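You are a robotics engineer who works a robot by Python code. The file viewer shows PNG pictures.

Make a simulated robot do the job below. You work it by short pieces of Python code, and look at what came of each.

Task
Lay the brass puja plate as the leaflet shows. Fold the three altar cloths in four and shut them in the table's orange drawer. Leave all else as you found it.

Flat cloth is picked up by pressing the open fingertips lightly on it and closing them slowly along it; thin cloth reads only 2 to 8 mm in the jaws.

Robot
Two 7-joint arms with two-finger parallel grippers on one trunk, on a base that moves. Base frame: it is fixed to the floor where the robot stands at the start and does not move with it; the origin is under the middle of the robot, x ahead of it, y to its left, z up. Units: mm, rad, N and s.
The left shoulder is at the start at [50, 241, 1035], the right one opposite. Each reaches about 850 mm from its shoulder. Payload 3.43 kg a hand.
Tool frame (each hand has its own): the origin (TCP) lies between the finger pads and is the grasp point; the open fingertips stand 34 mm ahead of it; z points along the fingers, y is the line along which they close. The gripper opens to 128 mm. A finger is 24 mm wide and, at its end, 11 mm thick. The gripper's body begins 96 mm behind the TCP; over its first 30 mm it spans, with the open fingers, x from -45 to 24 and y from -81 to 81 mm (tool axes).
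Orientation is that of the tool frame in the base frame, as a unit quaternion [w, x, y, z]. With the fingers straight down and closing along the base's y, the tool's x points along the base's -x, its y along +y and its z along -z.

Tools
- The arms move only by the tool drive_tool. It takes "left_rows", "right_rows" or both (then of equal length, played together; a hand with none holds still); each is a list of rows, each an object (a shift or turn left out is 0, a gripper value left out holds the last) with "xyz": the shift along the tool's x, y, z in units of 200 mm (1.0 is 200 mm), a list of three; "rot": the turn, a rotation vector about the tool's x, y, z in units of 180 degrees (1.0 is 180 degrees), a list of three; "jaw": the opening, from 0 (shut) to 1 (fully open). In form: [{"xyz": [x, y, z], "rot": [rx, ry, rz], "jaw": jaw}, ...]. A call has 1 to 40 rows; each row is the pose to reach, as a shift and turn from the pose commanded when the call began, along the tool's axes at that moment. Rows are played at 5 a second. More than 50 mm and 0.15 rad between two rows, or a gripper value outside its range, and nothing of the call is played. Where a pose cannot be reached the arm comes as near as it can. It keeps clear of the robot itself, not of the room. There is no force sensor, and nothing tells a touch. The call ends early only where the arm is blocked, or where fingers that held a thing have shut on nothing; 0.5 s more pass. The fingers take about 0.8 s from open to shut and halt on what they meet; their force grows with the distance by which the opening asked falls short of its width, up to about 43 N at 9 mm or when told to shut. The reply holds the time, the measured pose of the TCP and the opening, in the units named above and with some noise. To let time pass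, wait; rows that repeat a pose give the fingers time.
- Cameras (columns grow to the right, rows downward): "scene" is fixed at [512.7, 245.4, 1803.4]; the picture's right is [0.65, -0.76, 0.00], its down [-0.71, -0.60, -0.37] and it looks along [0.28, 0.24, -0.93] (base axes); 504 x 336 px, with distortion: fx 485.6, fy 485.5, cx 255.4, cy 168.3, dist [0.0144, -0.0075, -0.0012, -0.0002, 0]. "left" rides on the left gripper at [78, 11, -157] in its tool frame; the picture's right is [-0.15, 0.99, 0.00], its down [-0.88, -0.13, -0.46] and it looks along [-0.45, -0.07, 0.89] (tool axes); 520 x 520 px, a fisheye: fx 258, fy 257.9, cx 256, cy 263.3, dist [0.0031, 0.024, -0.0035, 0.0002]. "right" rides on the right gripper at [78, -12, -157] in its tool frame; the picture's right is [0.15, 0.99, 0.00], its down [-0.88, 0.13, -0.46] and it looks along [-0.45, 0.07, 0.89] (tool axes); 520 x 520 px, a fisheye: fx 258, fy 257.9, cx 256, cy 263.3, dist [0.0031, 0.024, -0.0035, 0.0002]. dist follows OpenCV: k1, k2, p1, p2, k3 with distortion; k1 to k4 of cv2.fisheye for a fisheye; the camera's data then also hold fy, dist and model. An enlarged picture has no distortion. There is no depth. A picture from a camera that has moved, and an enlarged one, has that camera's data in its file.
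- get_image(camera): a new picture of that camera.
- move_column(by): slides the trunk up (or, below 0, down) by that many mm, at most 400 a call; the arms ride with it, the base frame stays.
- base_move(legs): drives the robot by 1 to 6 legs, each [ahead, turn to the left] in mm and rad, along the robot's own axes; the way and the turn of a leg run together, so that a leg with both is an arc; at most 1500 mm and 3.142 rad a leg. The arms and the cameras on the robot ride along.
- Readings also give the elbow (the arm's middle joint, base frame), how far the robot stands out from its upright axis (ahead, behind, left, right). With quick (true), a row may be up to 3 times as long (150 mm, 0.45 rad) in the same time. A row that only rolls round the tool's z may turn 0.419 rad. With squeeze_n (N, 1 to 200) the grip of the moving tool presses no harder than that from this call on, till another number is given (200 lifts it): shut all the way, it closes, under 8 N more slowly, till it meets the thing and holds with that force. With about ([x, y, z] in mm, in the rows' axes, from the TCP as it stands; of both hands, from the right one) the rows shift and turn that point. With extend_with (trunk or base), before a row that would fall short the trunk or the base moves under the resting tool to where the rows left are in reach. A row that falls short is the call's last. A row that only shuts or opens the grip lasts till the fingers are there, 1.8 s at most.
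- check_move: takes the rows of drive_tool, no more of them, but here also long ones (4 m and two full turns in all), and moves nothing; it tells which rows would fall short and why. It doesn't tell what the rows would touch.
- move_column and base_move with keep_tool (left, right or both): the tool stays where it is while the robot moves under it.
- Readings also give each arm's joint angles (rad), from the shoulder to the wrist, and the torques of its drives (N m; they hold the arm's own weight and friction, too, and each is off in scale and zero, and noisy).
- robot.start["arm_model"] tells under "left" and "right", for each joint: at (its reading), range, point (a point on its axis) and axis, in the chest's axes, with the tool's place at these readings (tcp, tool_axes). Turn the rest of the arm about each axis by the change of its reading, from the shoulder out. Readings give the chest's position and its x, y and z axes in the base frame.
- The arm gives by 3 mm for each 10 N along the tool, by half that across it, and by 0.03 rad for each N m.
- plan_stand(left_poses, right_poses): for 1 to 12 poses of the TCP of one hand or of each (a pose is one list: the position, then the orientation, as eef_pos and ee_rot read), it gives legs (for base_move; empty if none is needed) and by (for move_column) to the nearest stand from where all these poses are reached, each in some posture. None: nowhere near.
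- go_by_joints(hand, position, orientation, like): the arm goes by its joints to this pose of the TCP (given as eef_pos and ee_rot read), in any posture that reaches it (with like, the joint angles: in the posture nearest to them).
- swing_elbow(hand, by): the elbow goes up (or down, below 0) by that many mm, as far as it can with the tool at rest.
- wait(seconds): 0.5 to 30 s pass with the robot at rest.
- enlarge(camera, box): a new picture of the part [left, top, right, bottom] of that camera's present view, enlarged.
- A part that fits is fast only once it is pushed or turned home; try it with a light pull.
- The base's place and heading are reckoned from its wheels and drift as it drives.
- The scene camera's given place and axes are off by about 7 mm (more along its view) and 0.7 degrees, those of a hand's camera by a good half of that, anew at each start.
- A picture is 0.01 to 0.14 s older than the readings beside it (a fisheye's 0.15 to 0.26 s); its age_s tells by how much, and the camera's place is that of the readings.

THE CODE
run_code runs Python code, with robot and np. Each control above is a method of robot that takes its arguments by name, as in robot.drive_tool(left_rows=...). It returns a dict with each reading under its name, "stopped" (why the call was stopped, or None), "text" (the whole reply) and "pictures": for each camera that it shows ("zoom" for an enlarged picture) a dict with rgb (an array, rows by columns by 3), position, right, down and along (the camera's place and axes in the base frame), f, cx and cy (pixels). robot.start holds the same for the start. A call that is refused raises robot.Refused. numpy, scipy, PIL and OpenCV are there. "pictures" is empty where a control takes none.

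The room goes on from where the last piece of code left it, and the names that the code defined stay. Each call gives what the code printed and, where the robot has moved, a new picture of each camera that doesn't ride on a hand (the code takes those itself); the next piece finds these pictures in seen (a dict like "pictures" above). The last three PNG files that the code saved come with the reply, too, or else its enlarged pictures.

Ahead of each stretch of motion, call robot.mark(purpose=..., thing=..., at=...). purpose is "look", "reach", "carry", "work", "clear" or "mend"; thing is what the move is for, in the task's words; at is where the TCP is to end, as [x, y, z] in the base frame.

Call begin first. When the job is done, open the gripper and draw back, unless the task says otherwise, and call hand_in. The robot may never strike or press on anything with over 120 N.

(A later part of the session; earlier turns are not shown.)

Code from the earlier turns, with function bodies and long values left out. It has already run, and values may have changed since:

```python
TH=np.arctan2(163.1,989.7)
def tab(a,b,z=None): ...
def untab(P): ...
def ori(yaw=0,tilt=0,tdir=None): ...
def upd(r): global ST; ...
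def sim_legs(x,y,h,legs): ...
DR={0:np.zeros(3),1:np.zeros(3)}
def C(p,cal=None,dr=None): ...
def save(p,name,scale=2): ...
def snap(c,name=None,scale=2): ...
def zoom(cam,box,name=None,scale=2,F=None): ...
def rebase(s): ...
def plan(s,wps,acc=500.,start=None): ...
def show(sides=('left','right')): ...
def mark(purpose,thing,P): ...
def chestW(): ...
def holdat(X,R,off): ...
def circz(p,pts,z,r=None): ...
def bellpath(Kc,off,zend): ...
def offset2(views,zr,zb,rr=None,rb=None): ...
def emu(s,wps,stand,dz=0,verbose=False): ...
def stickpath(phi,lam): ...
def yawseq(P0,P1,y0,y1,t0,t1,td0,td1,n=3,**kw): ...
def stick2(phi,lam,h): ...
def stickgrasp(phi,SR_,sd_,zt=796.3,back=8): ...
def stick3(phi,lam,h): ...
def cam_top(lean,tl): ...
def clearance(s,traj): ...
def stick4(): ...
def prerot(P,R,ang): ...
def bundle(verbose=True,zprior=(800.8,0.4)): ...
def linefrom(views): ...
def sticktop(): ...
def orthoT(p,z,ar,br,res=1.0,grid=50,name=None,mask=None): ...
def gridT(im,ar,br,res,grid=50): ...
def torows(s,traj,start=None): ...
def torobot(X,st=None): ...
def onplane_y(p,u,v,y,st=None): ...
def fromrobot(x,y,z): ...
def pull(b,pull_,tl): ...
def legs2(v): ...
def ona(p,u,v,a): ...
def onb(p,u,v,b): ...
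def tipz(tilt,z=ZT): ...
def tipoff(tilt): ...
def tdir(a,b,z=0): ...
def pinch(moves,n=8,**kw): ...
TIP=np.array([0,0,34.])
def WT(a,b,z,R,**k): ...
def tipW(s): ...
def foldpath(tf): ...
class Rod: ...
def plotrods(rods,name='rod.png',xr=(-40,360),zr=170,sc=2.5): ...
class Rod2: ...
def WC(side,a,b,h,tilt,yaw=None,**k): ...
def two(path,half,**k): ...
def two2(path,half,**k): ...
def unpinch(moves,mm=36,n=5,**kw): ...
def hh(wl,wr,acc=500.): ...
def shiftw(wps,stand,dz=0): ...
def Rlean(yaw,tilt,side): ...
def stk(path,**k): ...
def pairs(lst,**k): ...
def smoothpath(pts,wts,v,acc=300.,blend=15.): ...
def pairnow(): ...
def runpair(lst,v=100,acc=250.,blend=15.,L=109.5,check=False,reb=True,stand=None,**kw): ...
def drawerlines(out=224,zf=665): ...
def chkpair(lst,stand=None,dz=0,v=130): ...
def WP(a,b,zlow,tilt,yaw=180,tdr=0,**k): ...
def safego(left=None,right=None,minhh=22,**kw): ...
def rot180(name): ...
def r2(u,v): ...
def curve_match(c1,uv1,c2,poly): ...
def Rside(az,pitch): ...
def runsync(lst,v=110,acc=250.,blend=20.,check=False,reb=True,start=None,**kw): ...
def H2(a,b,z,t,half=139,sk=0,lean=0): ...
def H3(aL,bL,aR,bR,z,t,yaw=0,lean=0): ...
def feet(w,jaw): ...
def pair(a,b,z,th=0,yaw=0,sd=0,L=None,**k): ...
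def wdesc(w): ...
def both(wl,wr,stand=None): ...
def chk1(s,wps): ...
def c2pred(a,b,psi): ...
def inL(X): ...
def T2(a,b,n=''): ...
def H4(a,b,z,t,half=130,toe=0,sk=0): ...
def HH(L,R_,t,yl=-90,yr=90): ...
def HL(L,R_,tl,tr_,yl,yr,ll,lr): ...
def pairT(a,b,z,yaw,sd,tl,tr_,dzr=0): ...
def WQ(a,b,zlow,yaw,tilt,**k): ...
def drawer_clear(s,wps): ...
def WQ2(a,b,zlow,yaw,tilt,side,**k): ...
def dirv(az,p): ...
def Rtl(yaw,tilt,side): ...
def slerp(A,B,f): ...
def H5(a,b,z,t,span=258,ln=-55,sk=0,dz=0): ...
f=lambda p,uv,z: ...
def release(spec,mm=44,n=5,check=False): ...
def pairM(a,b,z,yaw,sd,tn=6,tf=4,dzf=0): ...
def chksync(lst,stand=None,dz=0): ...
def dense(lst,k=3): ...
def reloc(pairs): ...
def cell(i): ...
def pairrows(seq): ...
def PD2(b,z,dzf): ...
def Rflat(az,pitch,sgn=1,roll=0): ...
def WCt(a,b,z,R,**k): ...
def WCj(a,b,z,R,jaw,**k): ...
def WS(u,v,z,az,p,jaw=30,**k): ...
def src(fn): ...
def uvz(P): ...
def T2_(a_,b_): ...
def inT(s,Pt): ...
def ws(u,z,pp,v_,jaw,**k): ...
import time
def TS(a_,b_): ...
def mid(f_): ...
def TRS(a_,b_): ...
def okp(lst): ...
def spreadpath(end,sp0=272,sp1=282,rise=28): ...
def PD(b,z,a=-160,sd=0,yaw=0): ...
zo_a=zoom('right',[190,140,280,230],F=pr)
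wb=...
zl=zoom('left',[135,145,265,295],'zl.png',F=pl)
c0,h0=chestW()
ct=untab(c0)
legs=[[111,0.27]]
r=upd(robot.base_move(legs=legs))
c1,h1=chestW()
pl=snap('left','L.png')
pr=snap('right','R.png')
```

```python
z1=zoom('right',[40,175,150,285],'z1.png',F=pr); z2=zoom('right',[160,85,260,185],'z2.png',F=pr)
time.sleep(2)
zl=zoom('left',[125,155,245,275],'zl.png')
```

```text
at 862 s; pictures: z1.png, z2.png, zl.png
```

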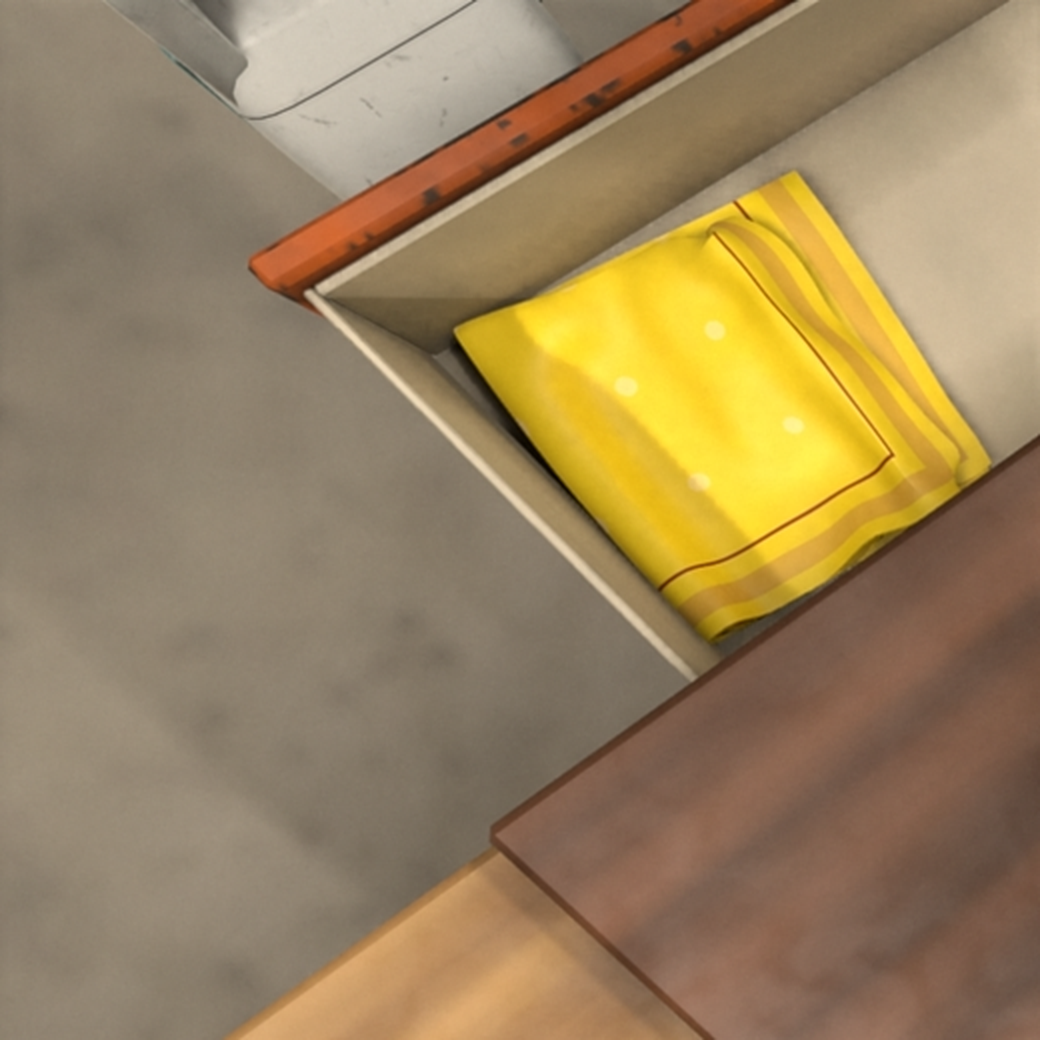

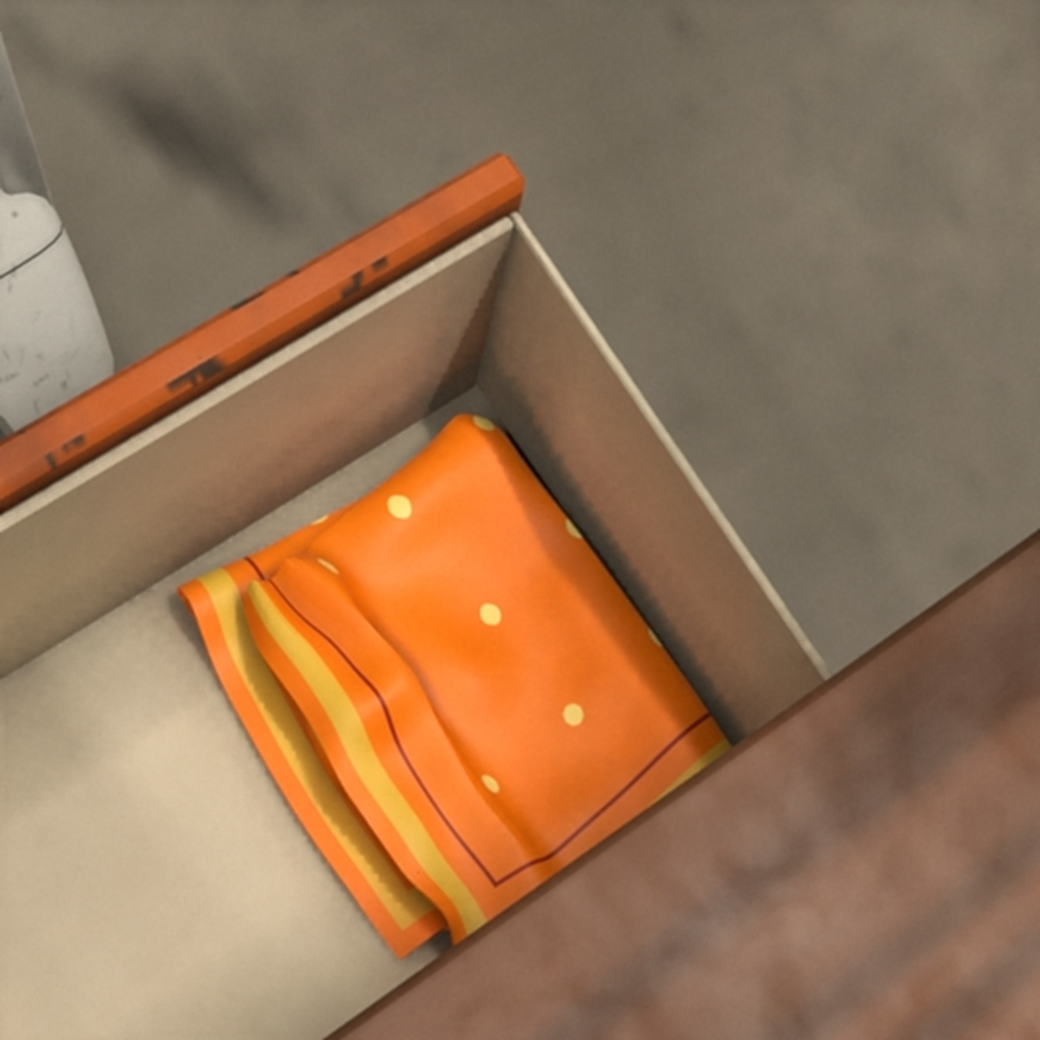

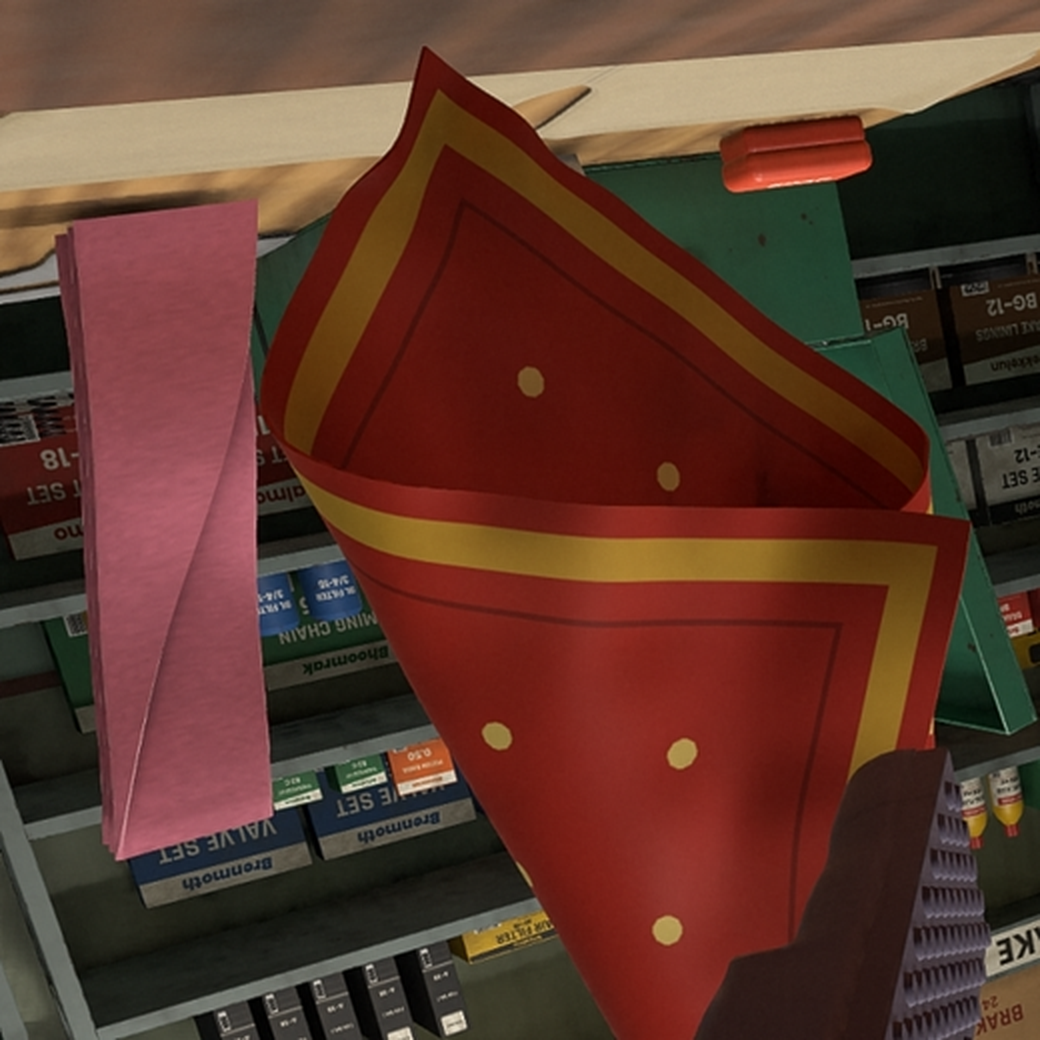

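```python
reloc([((None,(-191.2,-420.9)),(z1,(325,298)),760),((None,(-189.1,52.4)),(z2,(513,226)),760),((None,(-5.8,-501.6)),(z1,(494,838)),798)])
print(tipW('left'),tipW('right'))
zl=zoom('left',[125,155,245,275],'zl.png'); zr=zoom('right',[150,180,290,320],'zr.png'); zs=zoom('scene',[310,250,440,336],'zs.png')
```

```text
before [ 2.7  0.8  2.9  0.7  0.4 -0.4]
after [ 1.2  0.3 -0.2 -0.1 -1.  -0.2] DR [-1.58590023e+01  1.56254403e+00  8.24449671e-03] change [-3.47015897 -0.13743047  0.00348964]
[-365.4 -223.6 1183.5] 0.8610682209760938
[ 61.22172021  72.36034666 963.1280669 ] [ 129.48812661 -258.33455867 1240.32164206]
at 863 s; pictures: zl.png, zr.png, zs.png
```

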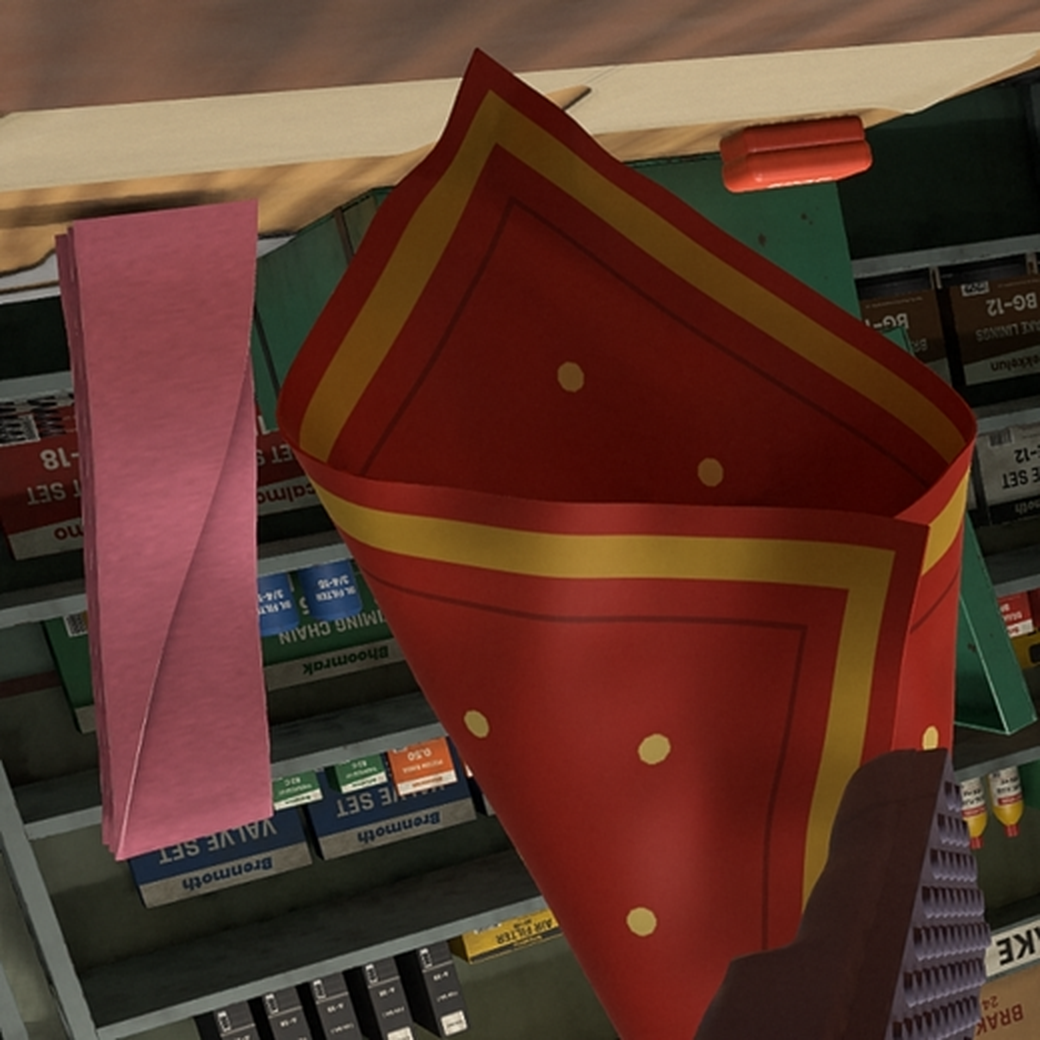

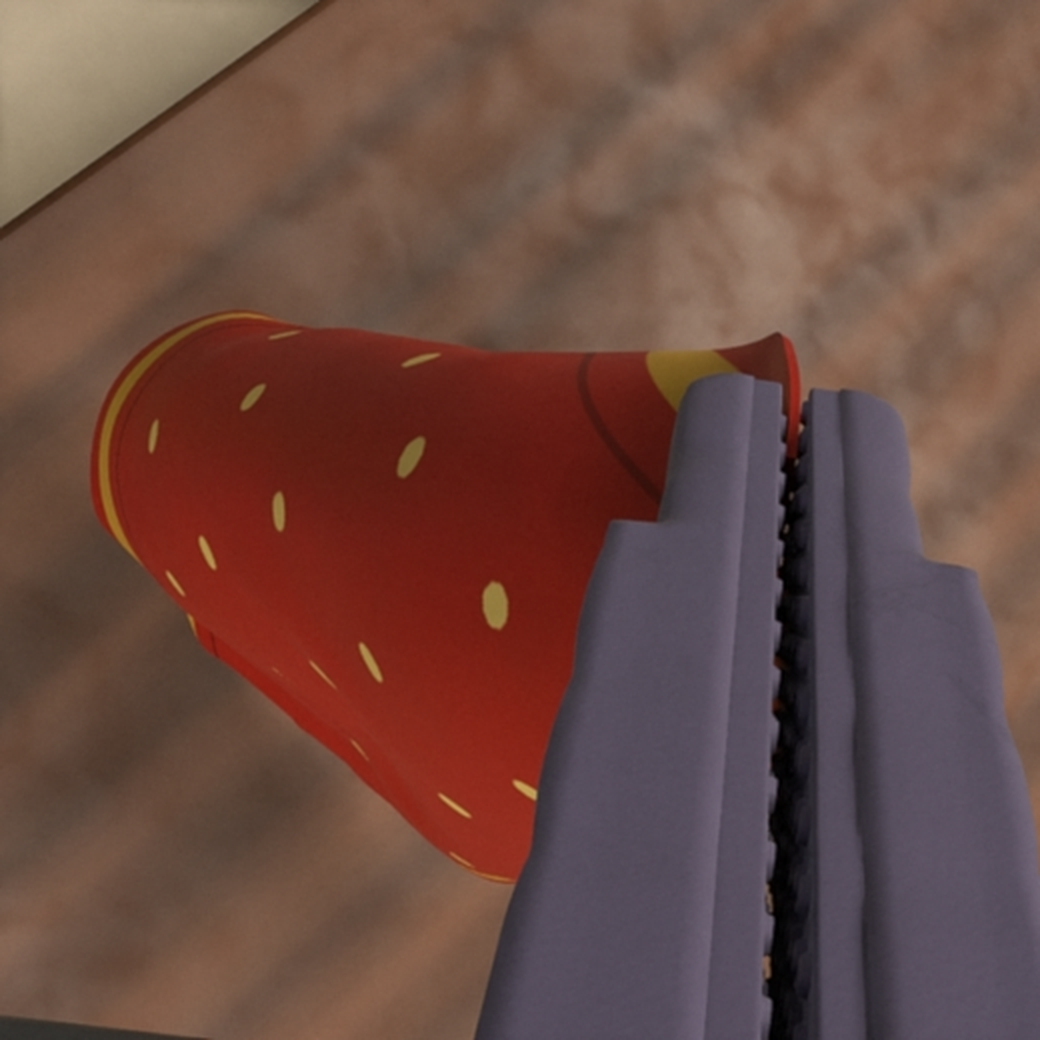

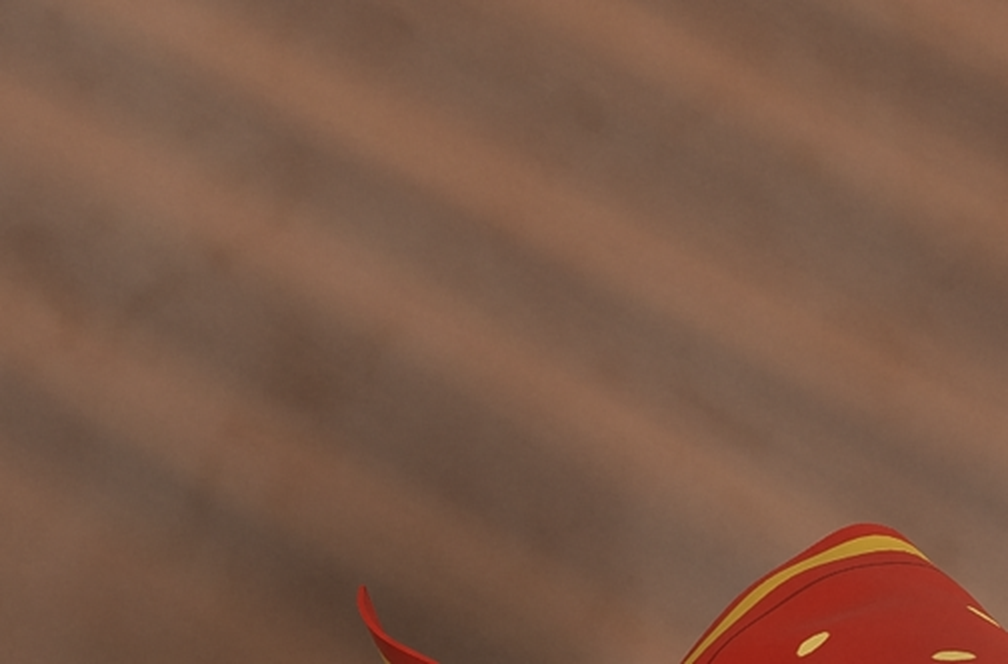

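```python
print('corner',TS((930,523),(362,587)),T2_((930,523),(778,335)))
bl=[(930,523),(850,512),(750,505),(620,500),(500,495),(400,482),(320,462),(282,435)]
for uv in [(372,605),(385,635),(410,652),(432,662)]: print('bottom',curve_match(C(zs),uv,C(zl),bl))
print('lobe',T2_((279,420),(92,465)))
for uv in [(270,318),(230,310),(170,335),(120,385)]: print('lobe',curve_match(C(zr),uv,C(zl),bl))
for a_,b_ in [((476,723),(284,334)),((654,748),(421,360))]: print(T2_(a_,b_))
```

```text
corner (array([ 174.1, -170.6,  954.2]), 1.6) (array([ 158.5, -140.3,  951.4]), 1.8)
bottom (array([ 173.5, -173.3,  954.3]), 0.2, array([930., 523.]))
bottom (array([ 169.5, -178.7,  952.7]), 0.1, array([903., 519.]))
bottom (array([ 169.1, -185. ,  952.2]), 0.0, array([890., 518.]))
bottom (array([ 169.7, -190. ,  952.1]), 0.1, array([883., 517.]))
lobe (array([  64.9, -309. ,  906.5]), 5.3)
lobe (array([  68.8, -246.2,  924.4]), 0.0, array([390., 480.]))
lobe (array([  60.4, -252.7,  920. ]), 0.1, array([343., 468.]))
lobe (array([  55.9, -269.1,  914.9]), 0.0, array([304., 451.]))
lobe (array([  58.3, -288.3,  913.7]), 0.0, array([298., 446.]))
(array([  76. , -255.4,  987.9]), 0.2)
(array([ 106.7, -233.7, 1000.9]), 6.2)
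at 863 s; pictures: none, as the robot has not moved
```

```python
wr=[WT(183,-335,1240,ori(350,32,106),v=50,w=0.3,blend=0)]
wl=[WT(150,-125,955,Rside(-82,6),jaw=30,v=100,w=0.3,blend=0)]
print(hh(wl,wr)); rebase('left'); print(clearance('left',plan('left',wl)))
mark('mend','red altar cloth',wl[-1]['P'])
safego(left=wl,right=wr,acc=200.)
time.sleep(3.6)
pl=snap('left','l.png'); pr=snap('right','r.png')
```

```text
[412, 406, 400, 394, 388, 383, 378, 372, 367, 362, 351, 344]
{'pot': (216, 11), 'bell': (286, 10), 'stick': (171, 11), 'red': (236, 8), 'yellow': (147, 11), 'lamp': (169, 10), 'leaflet': (289, 11), 'table': (69.1, 11)}
12 rows; every row is in reach
t 866.9 13 rows
left tab [145.1 -91.3 958.7] err [ 0.3 -0.2 -0.1] rot err 0.0017 open 31.0 q [1.48, 0.87, -2.1, 1.41, 0.36, 0.97, 0.9] elb [ -96.  245. 1153.]
right tab [ 188.  -352.6 1268.8] err [-0.1  0.2  0. ] rot err 0.0052 open 1.9 q [2.05, 0.23, -1.53, 0.42, -0.89, 2.01, -2.46] elb [ -29. -515. 1327.]
at 872 s; pictures: scene, l.png, r.png
```

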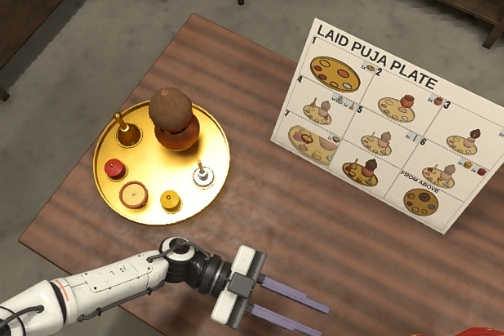

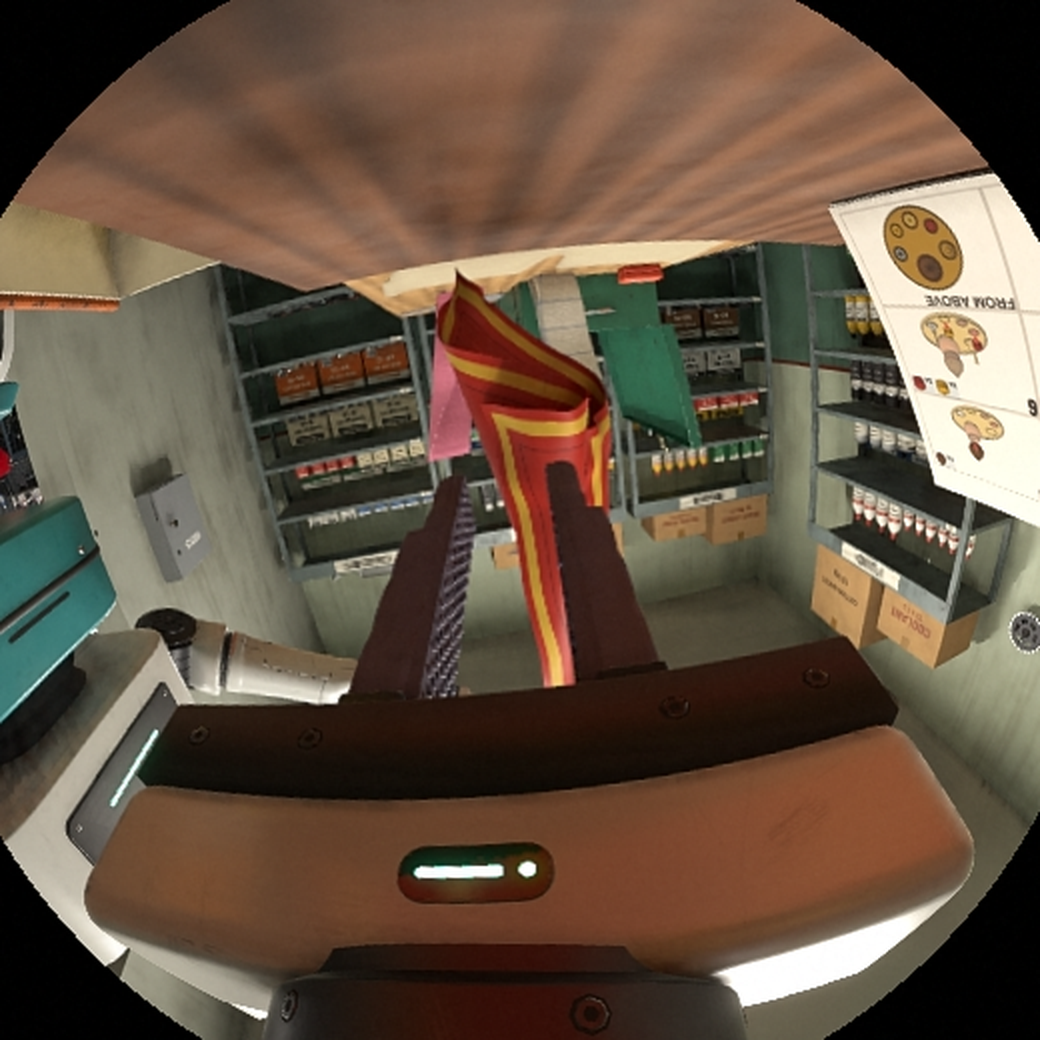

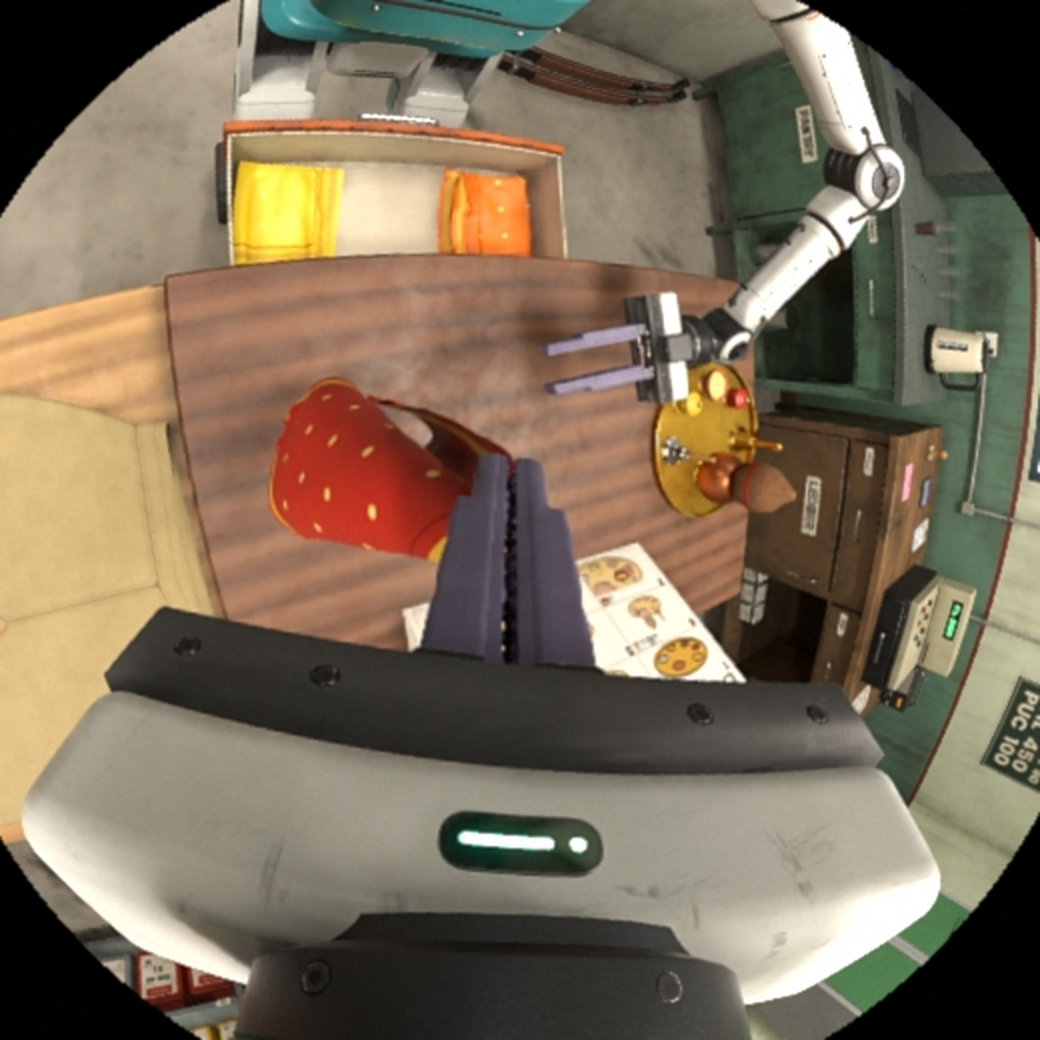

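```python
time.sleep(2)
zl=zoom('left',[195,125,335,265],'zl.png'); zr=zoom('right',[130,160,270,300],'zr.png'); zs=zoom('scene',[374,286,504,336],'zs.png')
```

```text
at 872 s; pictures: zl.png, zr.png, zs.png
```

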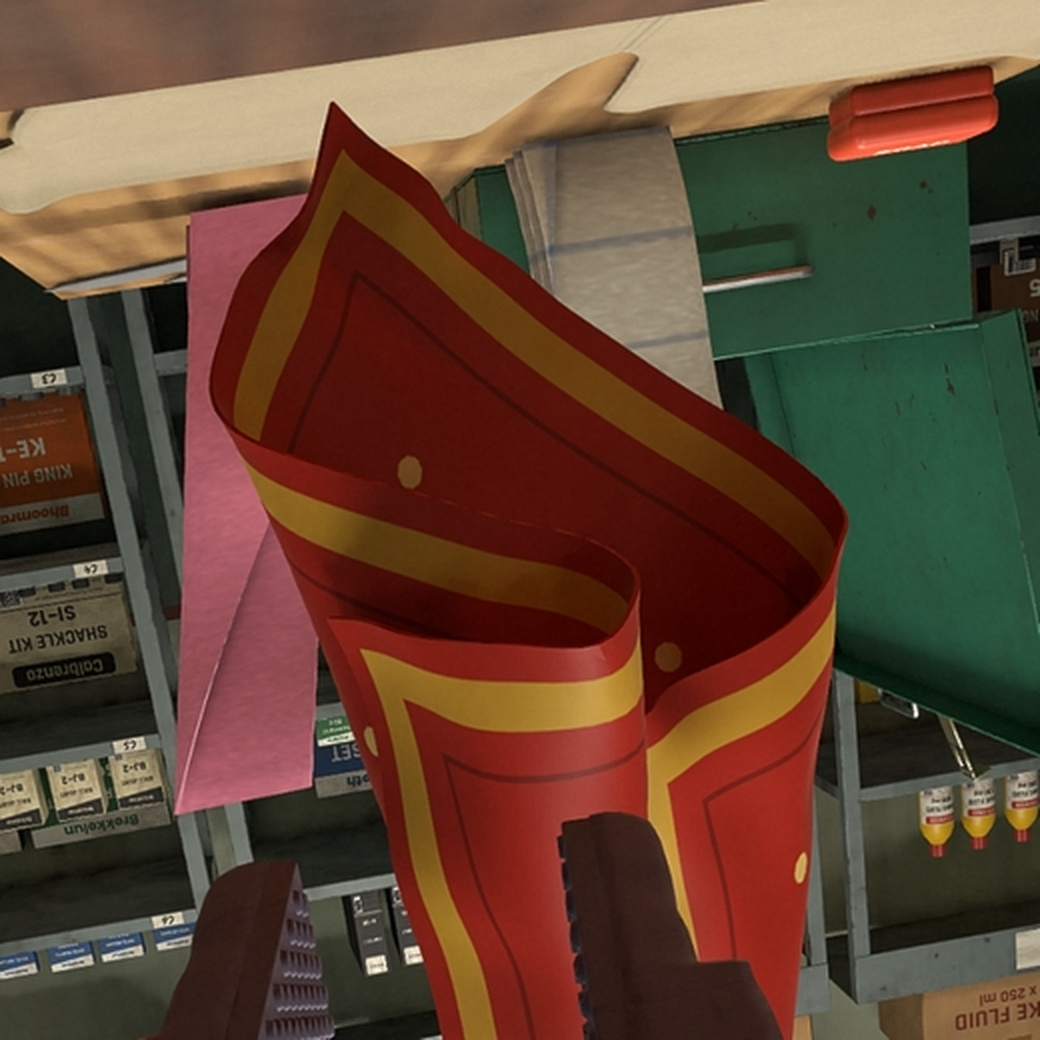

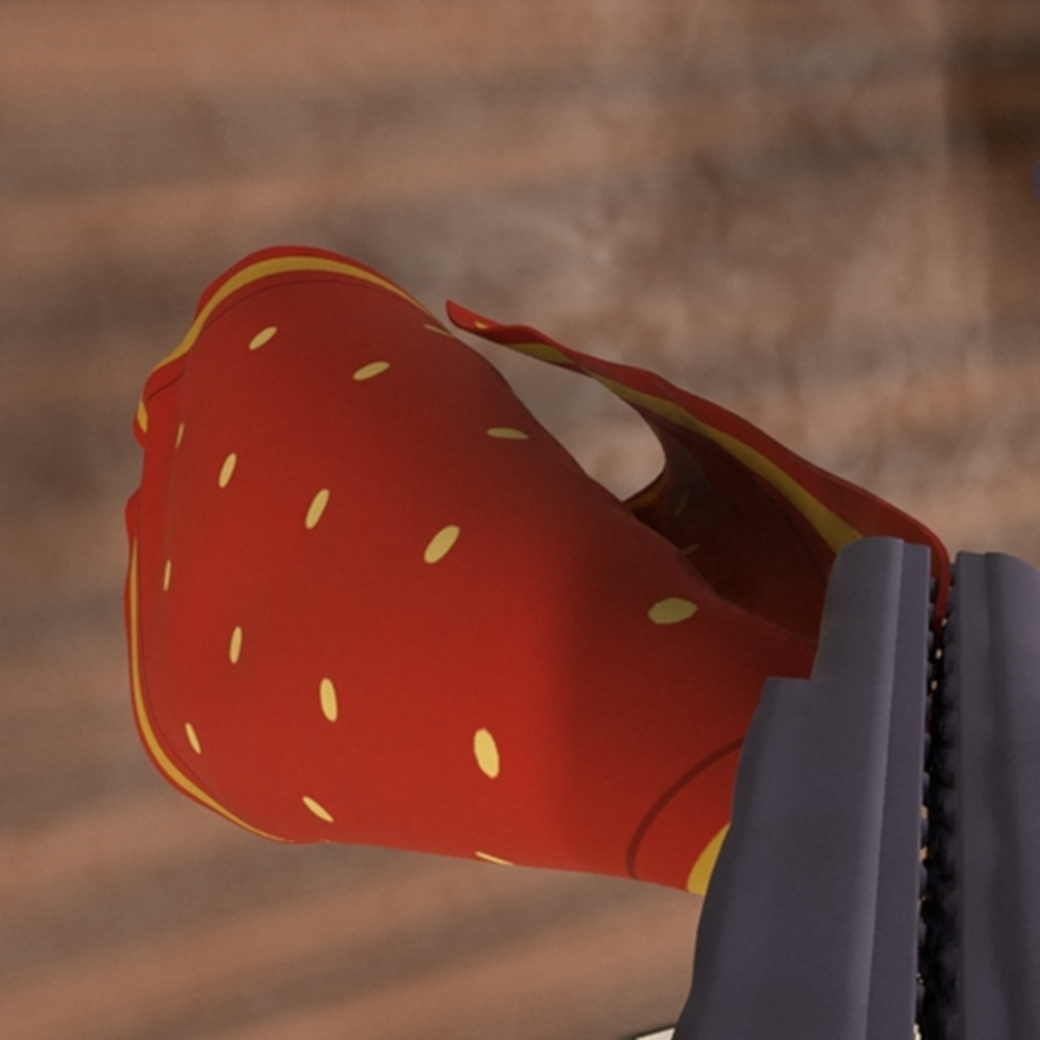

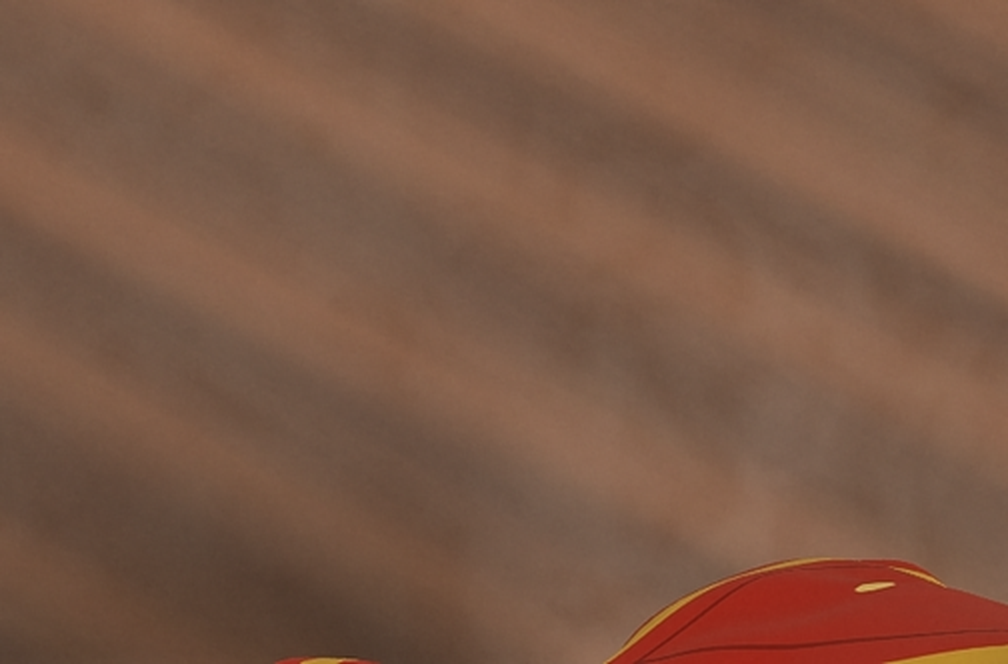

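```python
print('corner',T2_((329,618),(447,300)))
bl=[(329,618),(370,620),(420,636),(480,642),(550,647),(600,647),(625,625),(638,590),(620,555),(580,537),(480,512),(380,483),(280,450),(228,428),(210,390),(222,320),(250,262),(300,215),(332,101)]
for uv in [(450,320),(490,340),(540,362),(590,377),(630,403),(655,435),(666,465),(650,485),(622,503)]: print('flap',uv,curve_match(C(zr),uv,C(zl),bl[:11]))
for uv in [(435,318),(390,280),(340,255),(290,245),(240,265),(200,300)]: print('lobe',uv,curve_match(C(zr),uv,C(zl),bl[10:]))
el=[(329,618),(345,670),(365,740),(385,820),(410,910),(440,1040)]
for uv in [(480,316),(530,326),(590,355)]: print('e1',uv,curve_match(C(zr),uv,C(zl),el))
print(tipW('right'),'lowest',T2_((332,101),(133,432)))
```

```text
corner (array([ 148.9, -313.4,  938.6]), 0.2)
flap (450, 320) (array([ 154.2, -313.8,  939.8]), 0.1, array([353., 619.]))
flap (490, 340) (array([ 160.4, -304. ,  940.9]), 0.1, array([385., 625.]))
flap (540, 362) (array([ 167.6, -291.6,  943.2]), 0.1, array([425., 636.]))
flap (590, 377) (array([ 173.1, -277.7,  943. ]), 0.0, array([458., 640.]))
flap (630, 403) (array([ 181.6, -267.2,  943.9]), 0.1, array([506., 644.]))
flap (655, 435) (array([ 191.3, -261.4,  945.4]), 0.0, array([558., 647.]))
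flap (666, 465) (array([ 200.3, -259.2,  945.7]), 0.0, array([605., 642.]))
flap (650, 485) (array([ 205.7, -264.1,  943.7]), 0.0, array([625., 625.]))
flap (622, 503) (array([ 210.4, -271.8,  939.1]), 0.0, array([636., 594.]))
lobe (435, 318) (array([ 157. , -297.7,  856.4]), 0.1, array([303., 206.]))
lobe (390, 280) (array([ 143.6, -319.5,  901.2]), 0.0, array([276., 448.]))
lobe (340, 255) (array([ 135.8, -331.2,  896.7]), 0.0, array([237., 432.]))
lobe (290, 245) (array([ 132.1, -343. ,  889.2]), 0.0, array([214., 400.]))
lobe (240, 265) (array([ 136.7, -355.2,  873.4]), 0.0, array([221., 326.]))
lobe (200, 300) (array([ 144.7, -371.2,  902.4]), 0.0, array([276., 448.]))
e1 (480, 316) (array([ 152.5, -313.8,  971.3]), 0.0, array([369., 757.]))
e1 (530, 326) (array([ 154.8, -309. ,  997.8]), 0.0, array([399., 869.]))
e1 (590, 355) (array([ 158.9, -309.7, 1042.9]), 0.9, array([ 440., 1040.]))
[ 183.1276333  -335.36162242 1239.87823507] lowest (array([ 178.8, -389.8,  826.1]), 5.4)
at 872 s; pictures: none, as the robot has not moved
```

```python
for (a,b,y,t,td) in [(170,-330,310,36,130),(150,-330,310,36,130),(150,-330,320,38,135),(140,-330,320,42,140),(160,-330,300,40,120),(130,-330,330,40,145)]:
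    print(a,b,y,t,td,chk1('right',[WT(a,b,1240,ori(y,t,td),v=60,w=0.4,blend=0)]))
for az in (-95,-105,-115):
    print(az,chk1('left',[WT(140,-235,955,Rside(az,16),v=100,blend=0)]))
```

```text
170 -330 310 36 130 l short: row 3, 4, 5, 6, 7, 8, 9, 10, 11 (row 3: joint 3, 6 at its end ; short by 2.0 mm and 0.087 rad; no clear posture /11
150 -330 310 36 130 l short: row 4, 5, 6, 7, 8, 9, 10, 11 (row 4: joint 3, 6 at its end ; short by 2.0 mm and 0.052 rad; no clear posture re /11
150 -330 320 38 135 l short: row 3, 4, 5, 6, 7, 8, 9 (row 3: joint 3, 6 at its end ; short by 2.0 mm and 0.105 rad; no clear posture reaches /9
140 -330 320 42 140 l short: row 3, 4, 5, 6, 7, 8, 9, 10 (row 3: joint 3, 6 at its end ; short by 2.0 mm and 0.105 rad; no clear posture rea /10
160 -330 300 40 120 l short: row 5, 6, 7, 8, 9, 10, 11, 12 (row 5: joint 6 at its end ; short by 2.0 mm and 0.07 rad; no clear posture reach /12
130 -330 330 40 145 l short: row 2, 3, 4, 5, 6, 7, 8 (row 2: joint 6 at its end ; short by 6.0 mm and 0.087 rad; no clear posture reaches th /8
-95 ok
-105 ok
-115 ok
at 872 s; pictures: scene
```

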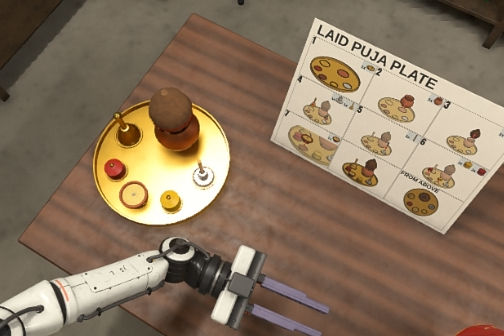

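```python
wr=[WT(135,-335,1240,ori(308,33,96),v=50,w=0.4,blend=0)]
wl=[WT(200,-140,955,Rside(-108,8),jaw=30,v=60,w=0.3,blend=0)]
print(hh(wl,wr)); rebase('left'); print(clearance('left',plan('left',wl)))
mark('mend','red altar cloth',wl[-1]['P'])
safego(left=wl,right=wr,acc=200.)
time.sleep(3.6)
pl=snap('left','l.png'); pr=snap('right','r.png')
```

```text
[341, 339, 337, 336, 335, 335, 335, 335, 336, 337]
{'pot': (143, 7), 'bell': (261, 5), 'stick': (83, 6), 'red': (232, 2), 'yellow': (123, 3), 'lamp': (164, 2), 'leaflet': (177, 7), 'table': (69.9, 0)}
10 rows; left hand would fall short: row 7, 8, 9, 10 (row 7: the arm is stretched; short by 6.0 mm and 0.035 rad; the last pose is in reach with the trunk moved by -150.0 mm; with extend_with the robot looks for a place from which the rows are in reach)
at 872 s; pictures: scene, l.png, r.png
```

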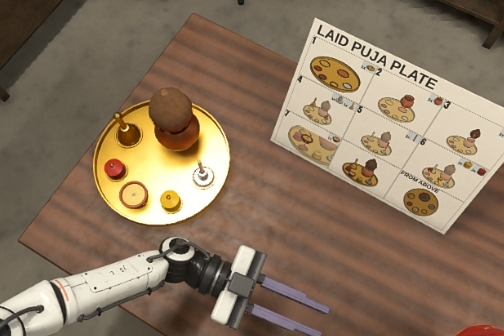

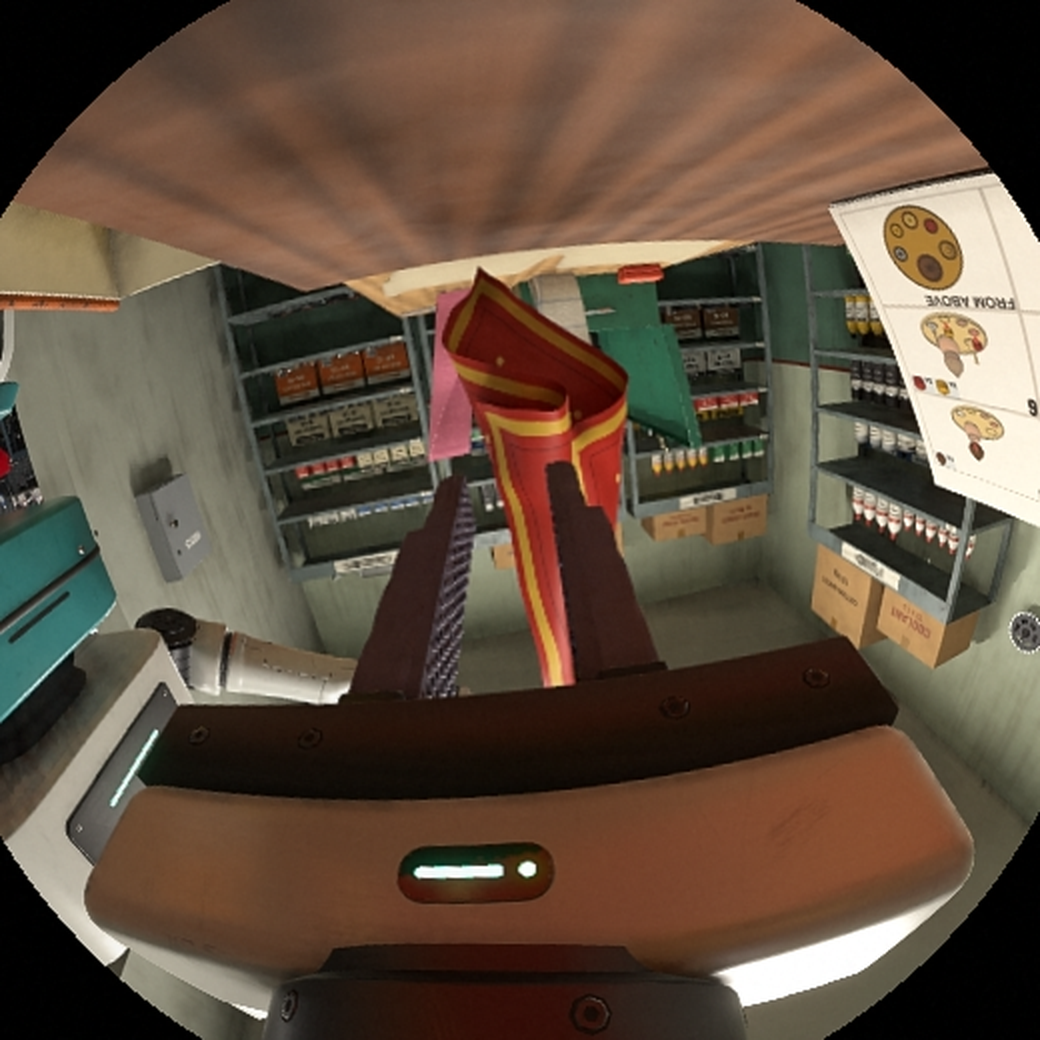

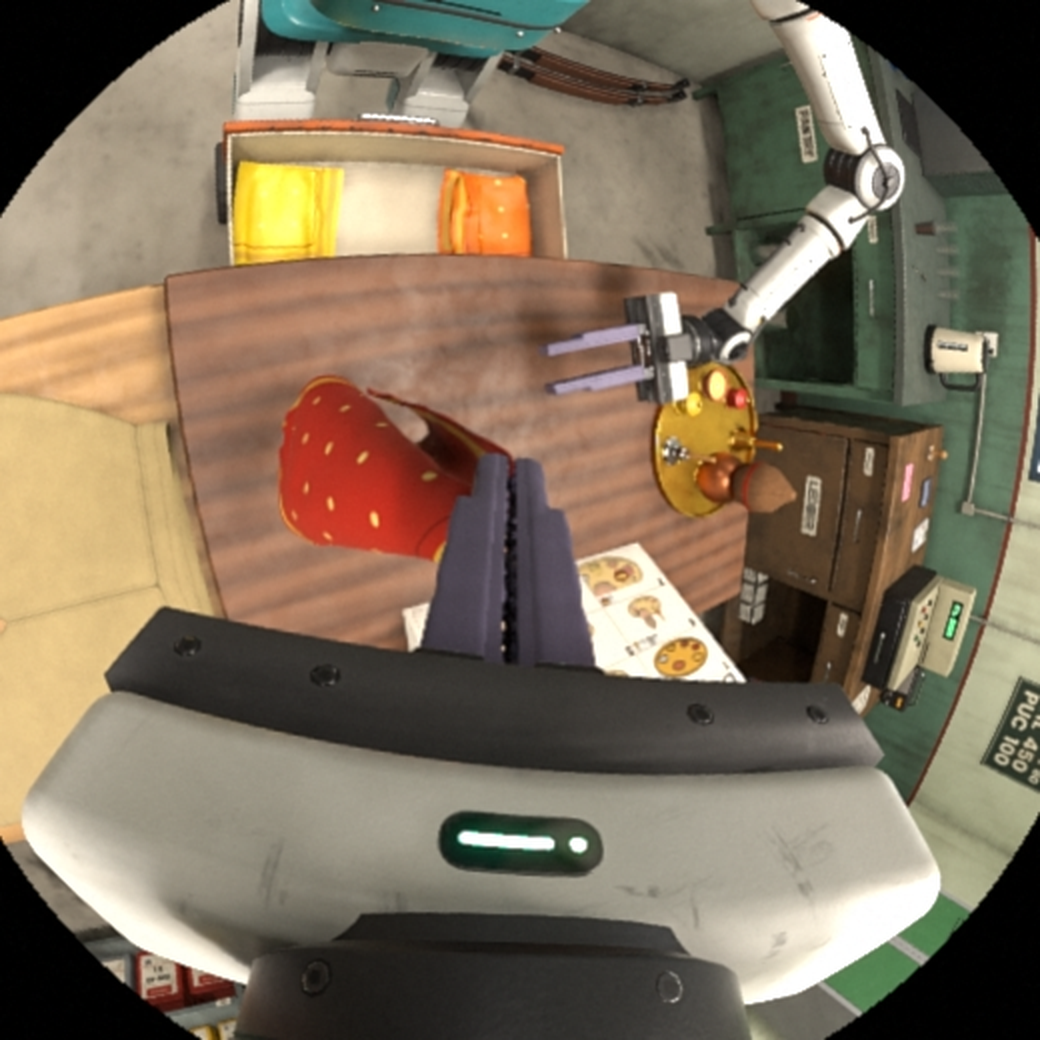

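```python
wr=[WT(95,-330,1240,ori(308,33,94),v=55,w=0.4,blend=0)]
wl=[WT(160,-135,955,Rside(-104,8),jaw=30,v=30,w=0.25,blend=0)]
print(hh(wl,wr)); rebase('left'); print(clearance('left',plan('left',wl)))
mark('mend','red altar cloth',wl[-1]['P'])
r=safego(left=wl,right=wr,acc=200.)
time.sleep(3.6)
pl=snap('left','l.png'); pr=snap('right','r.png')
```

```text
[341, 339, 338, 337, 336, 336, 336, 336, 338]
{'pot': (156, 7), 'bell': (266, 5), 'stick': (95, 7), 'red': (234, 4), 'yellow': (126, 5), 'lamp': (165, 3), 'leaflet': (227, 7), 'table': (69.9, 0)}
9 rows; every row is in reach
t 874.7 10 rows
left tab [ 168.7 -102.5  959.1] err [-0.6  0.   0.6] rot err 0.0062 open 31.0 q [1.41, 0.47, -2.11, 0.71, 0.24, 1.58, 1.06] elb [ -26.  145. 1129.]
right tab [  95.7 -348.6 1267.8] err [0.5 0.2 0.7] rot err 0.0117 open 1.9 q [2.16, 0.7, -1.57, 1.34, -0.74, 1.64, -1.36] elb [ -92. -648. 1324.]
at 879 s; pictures: scene, l.png, r.png
```

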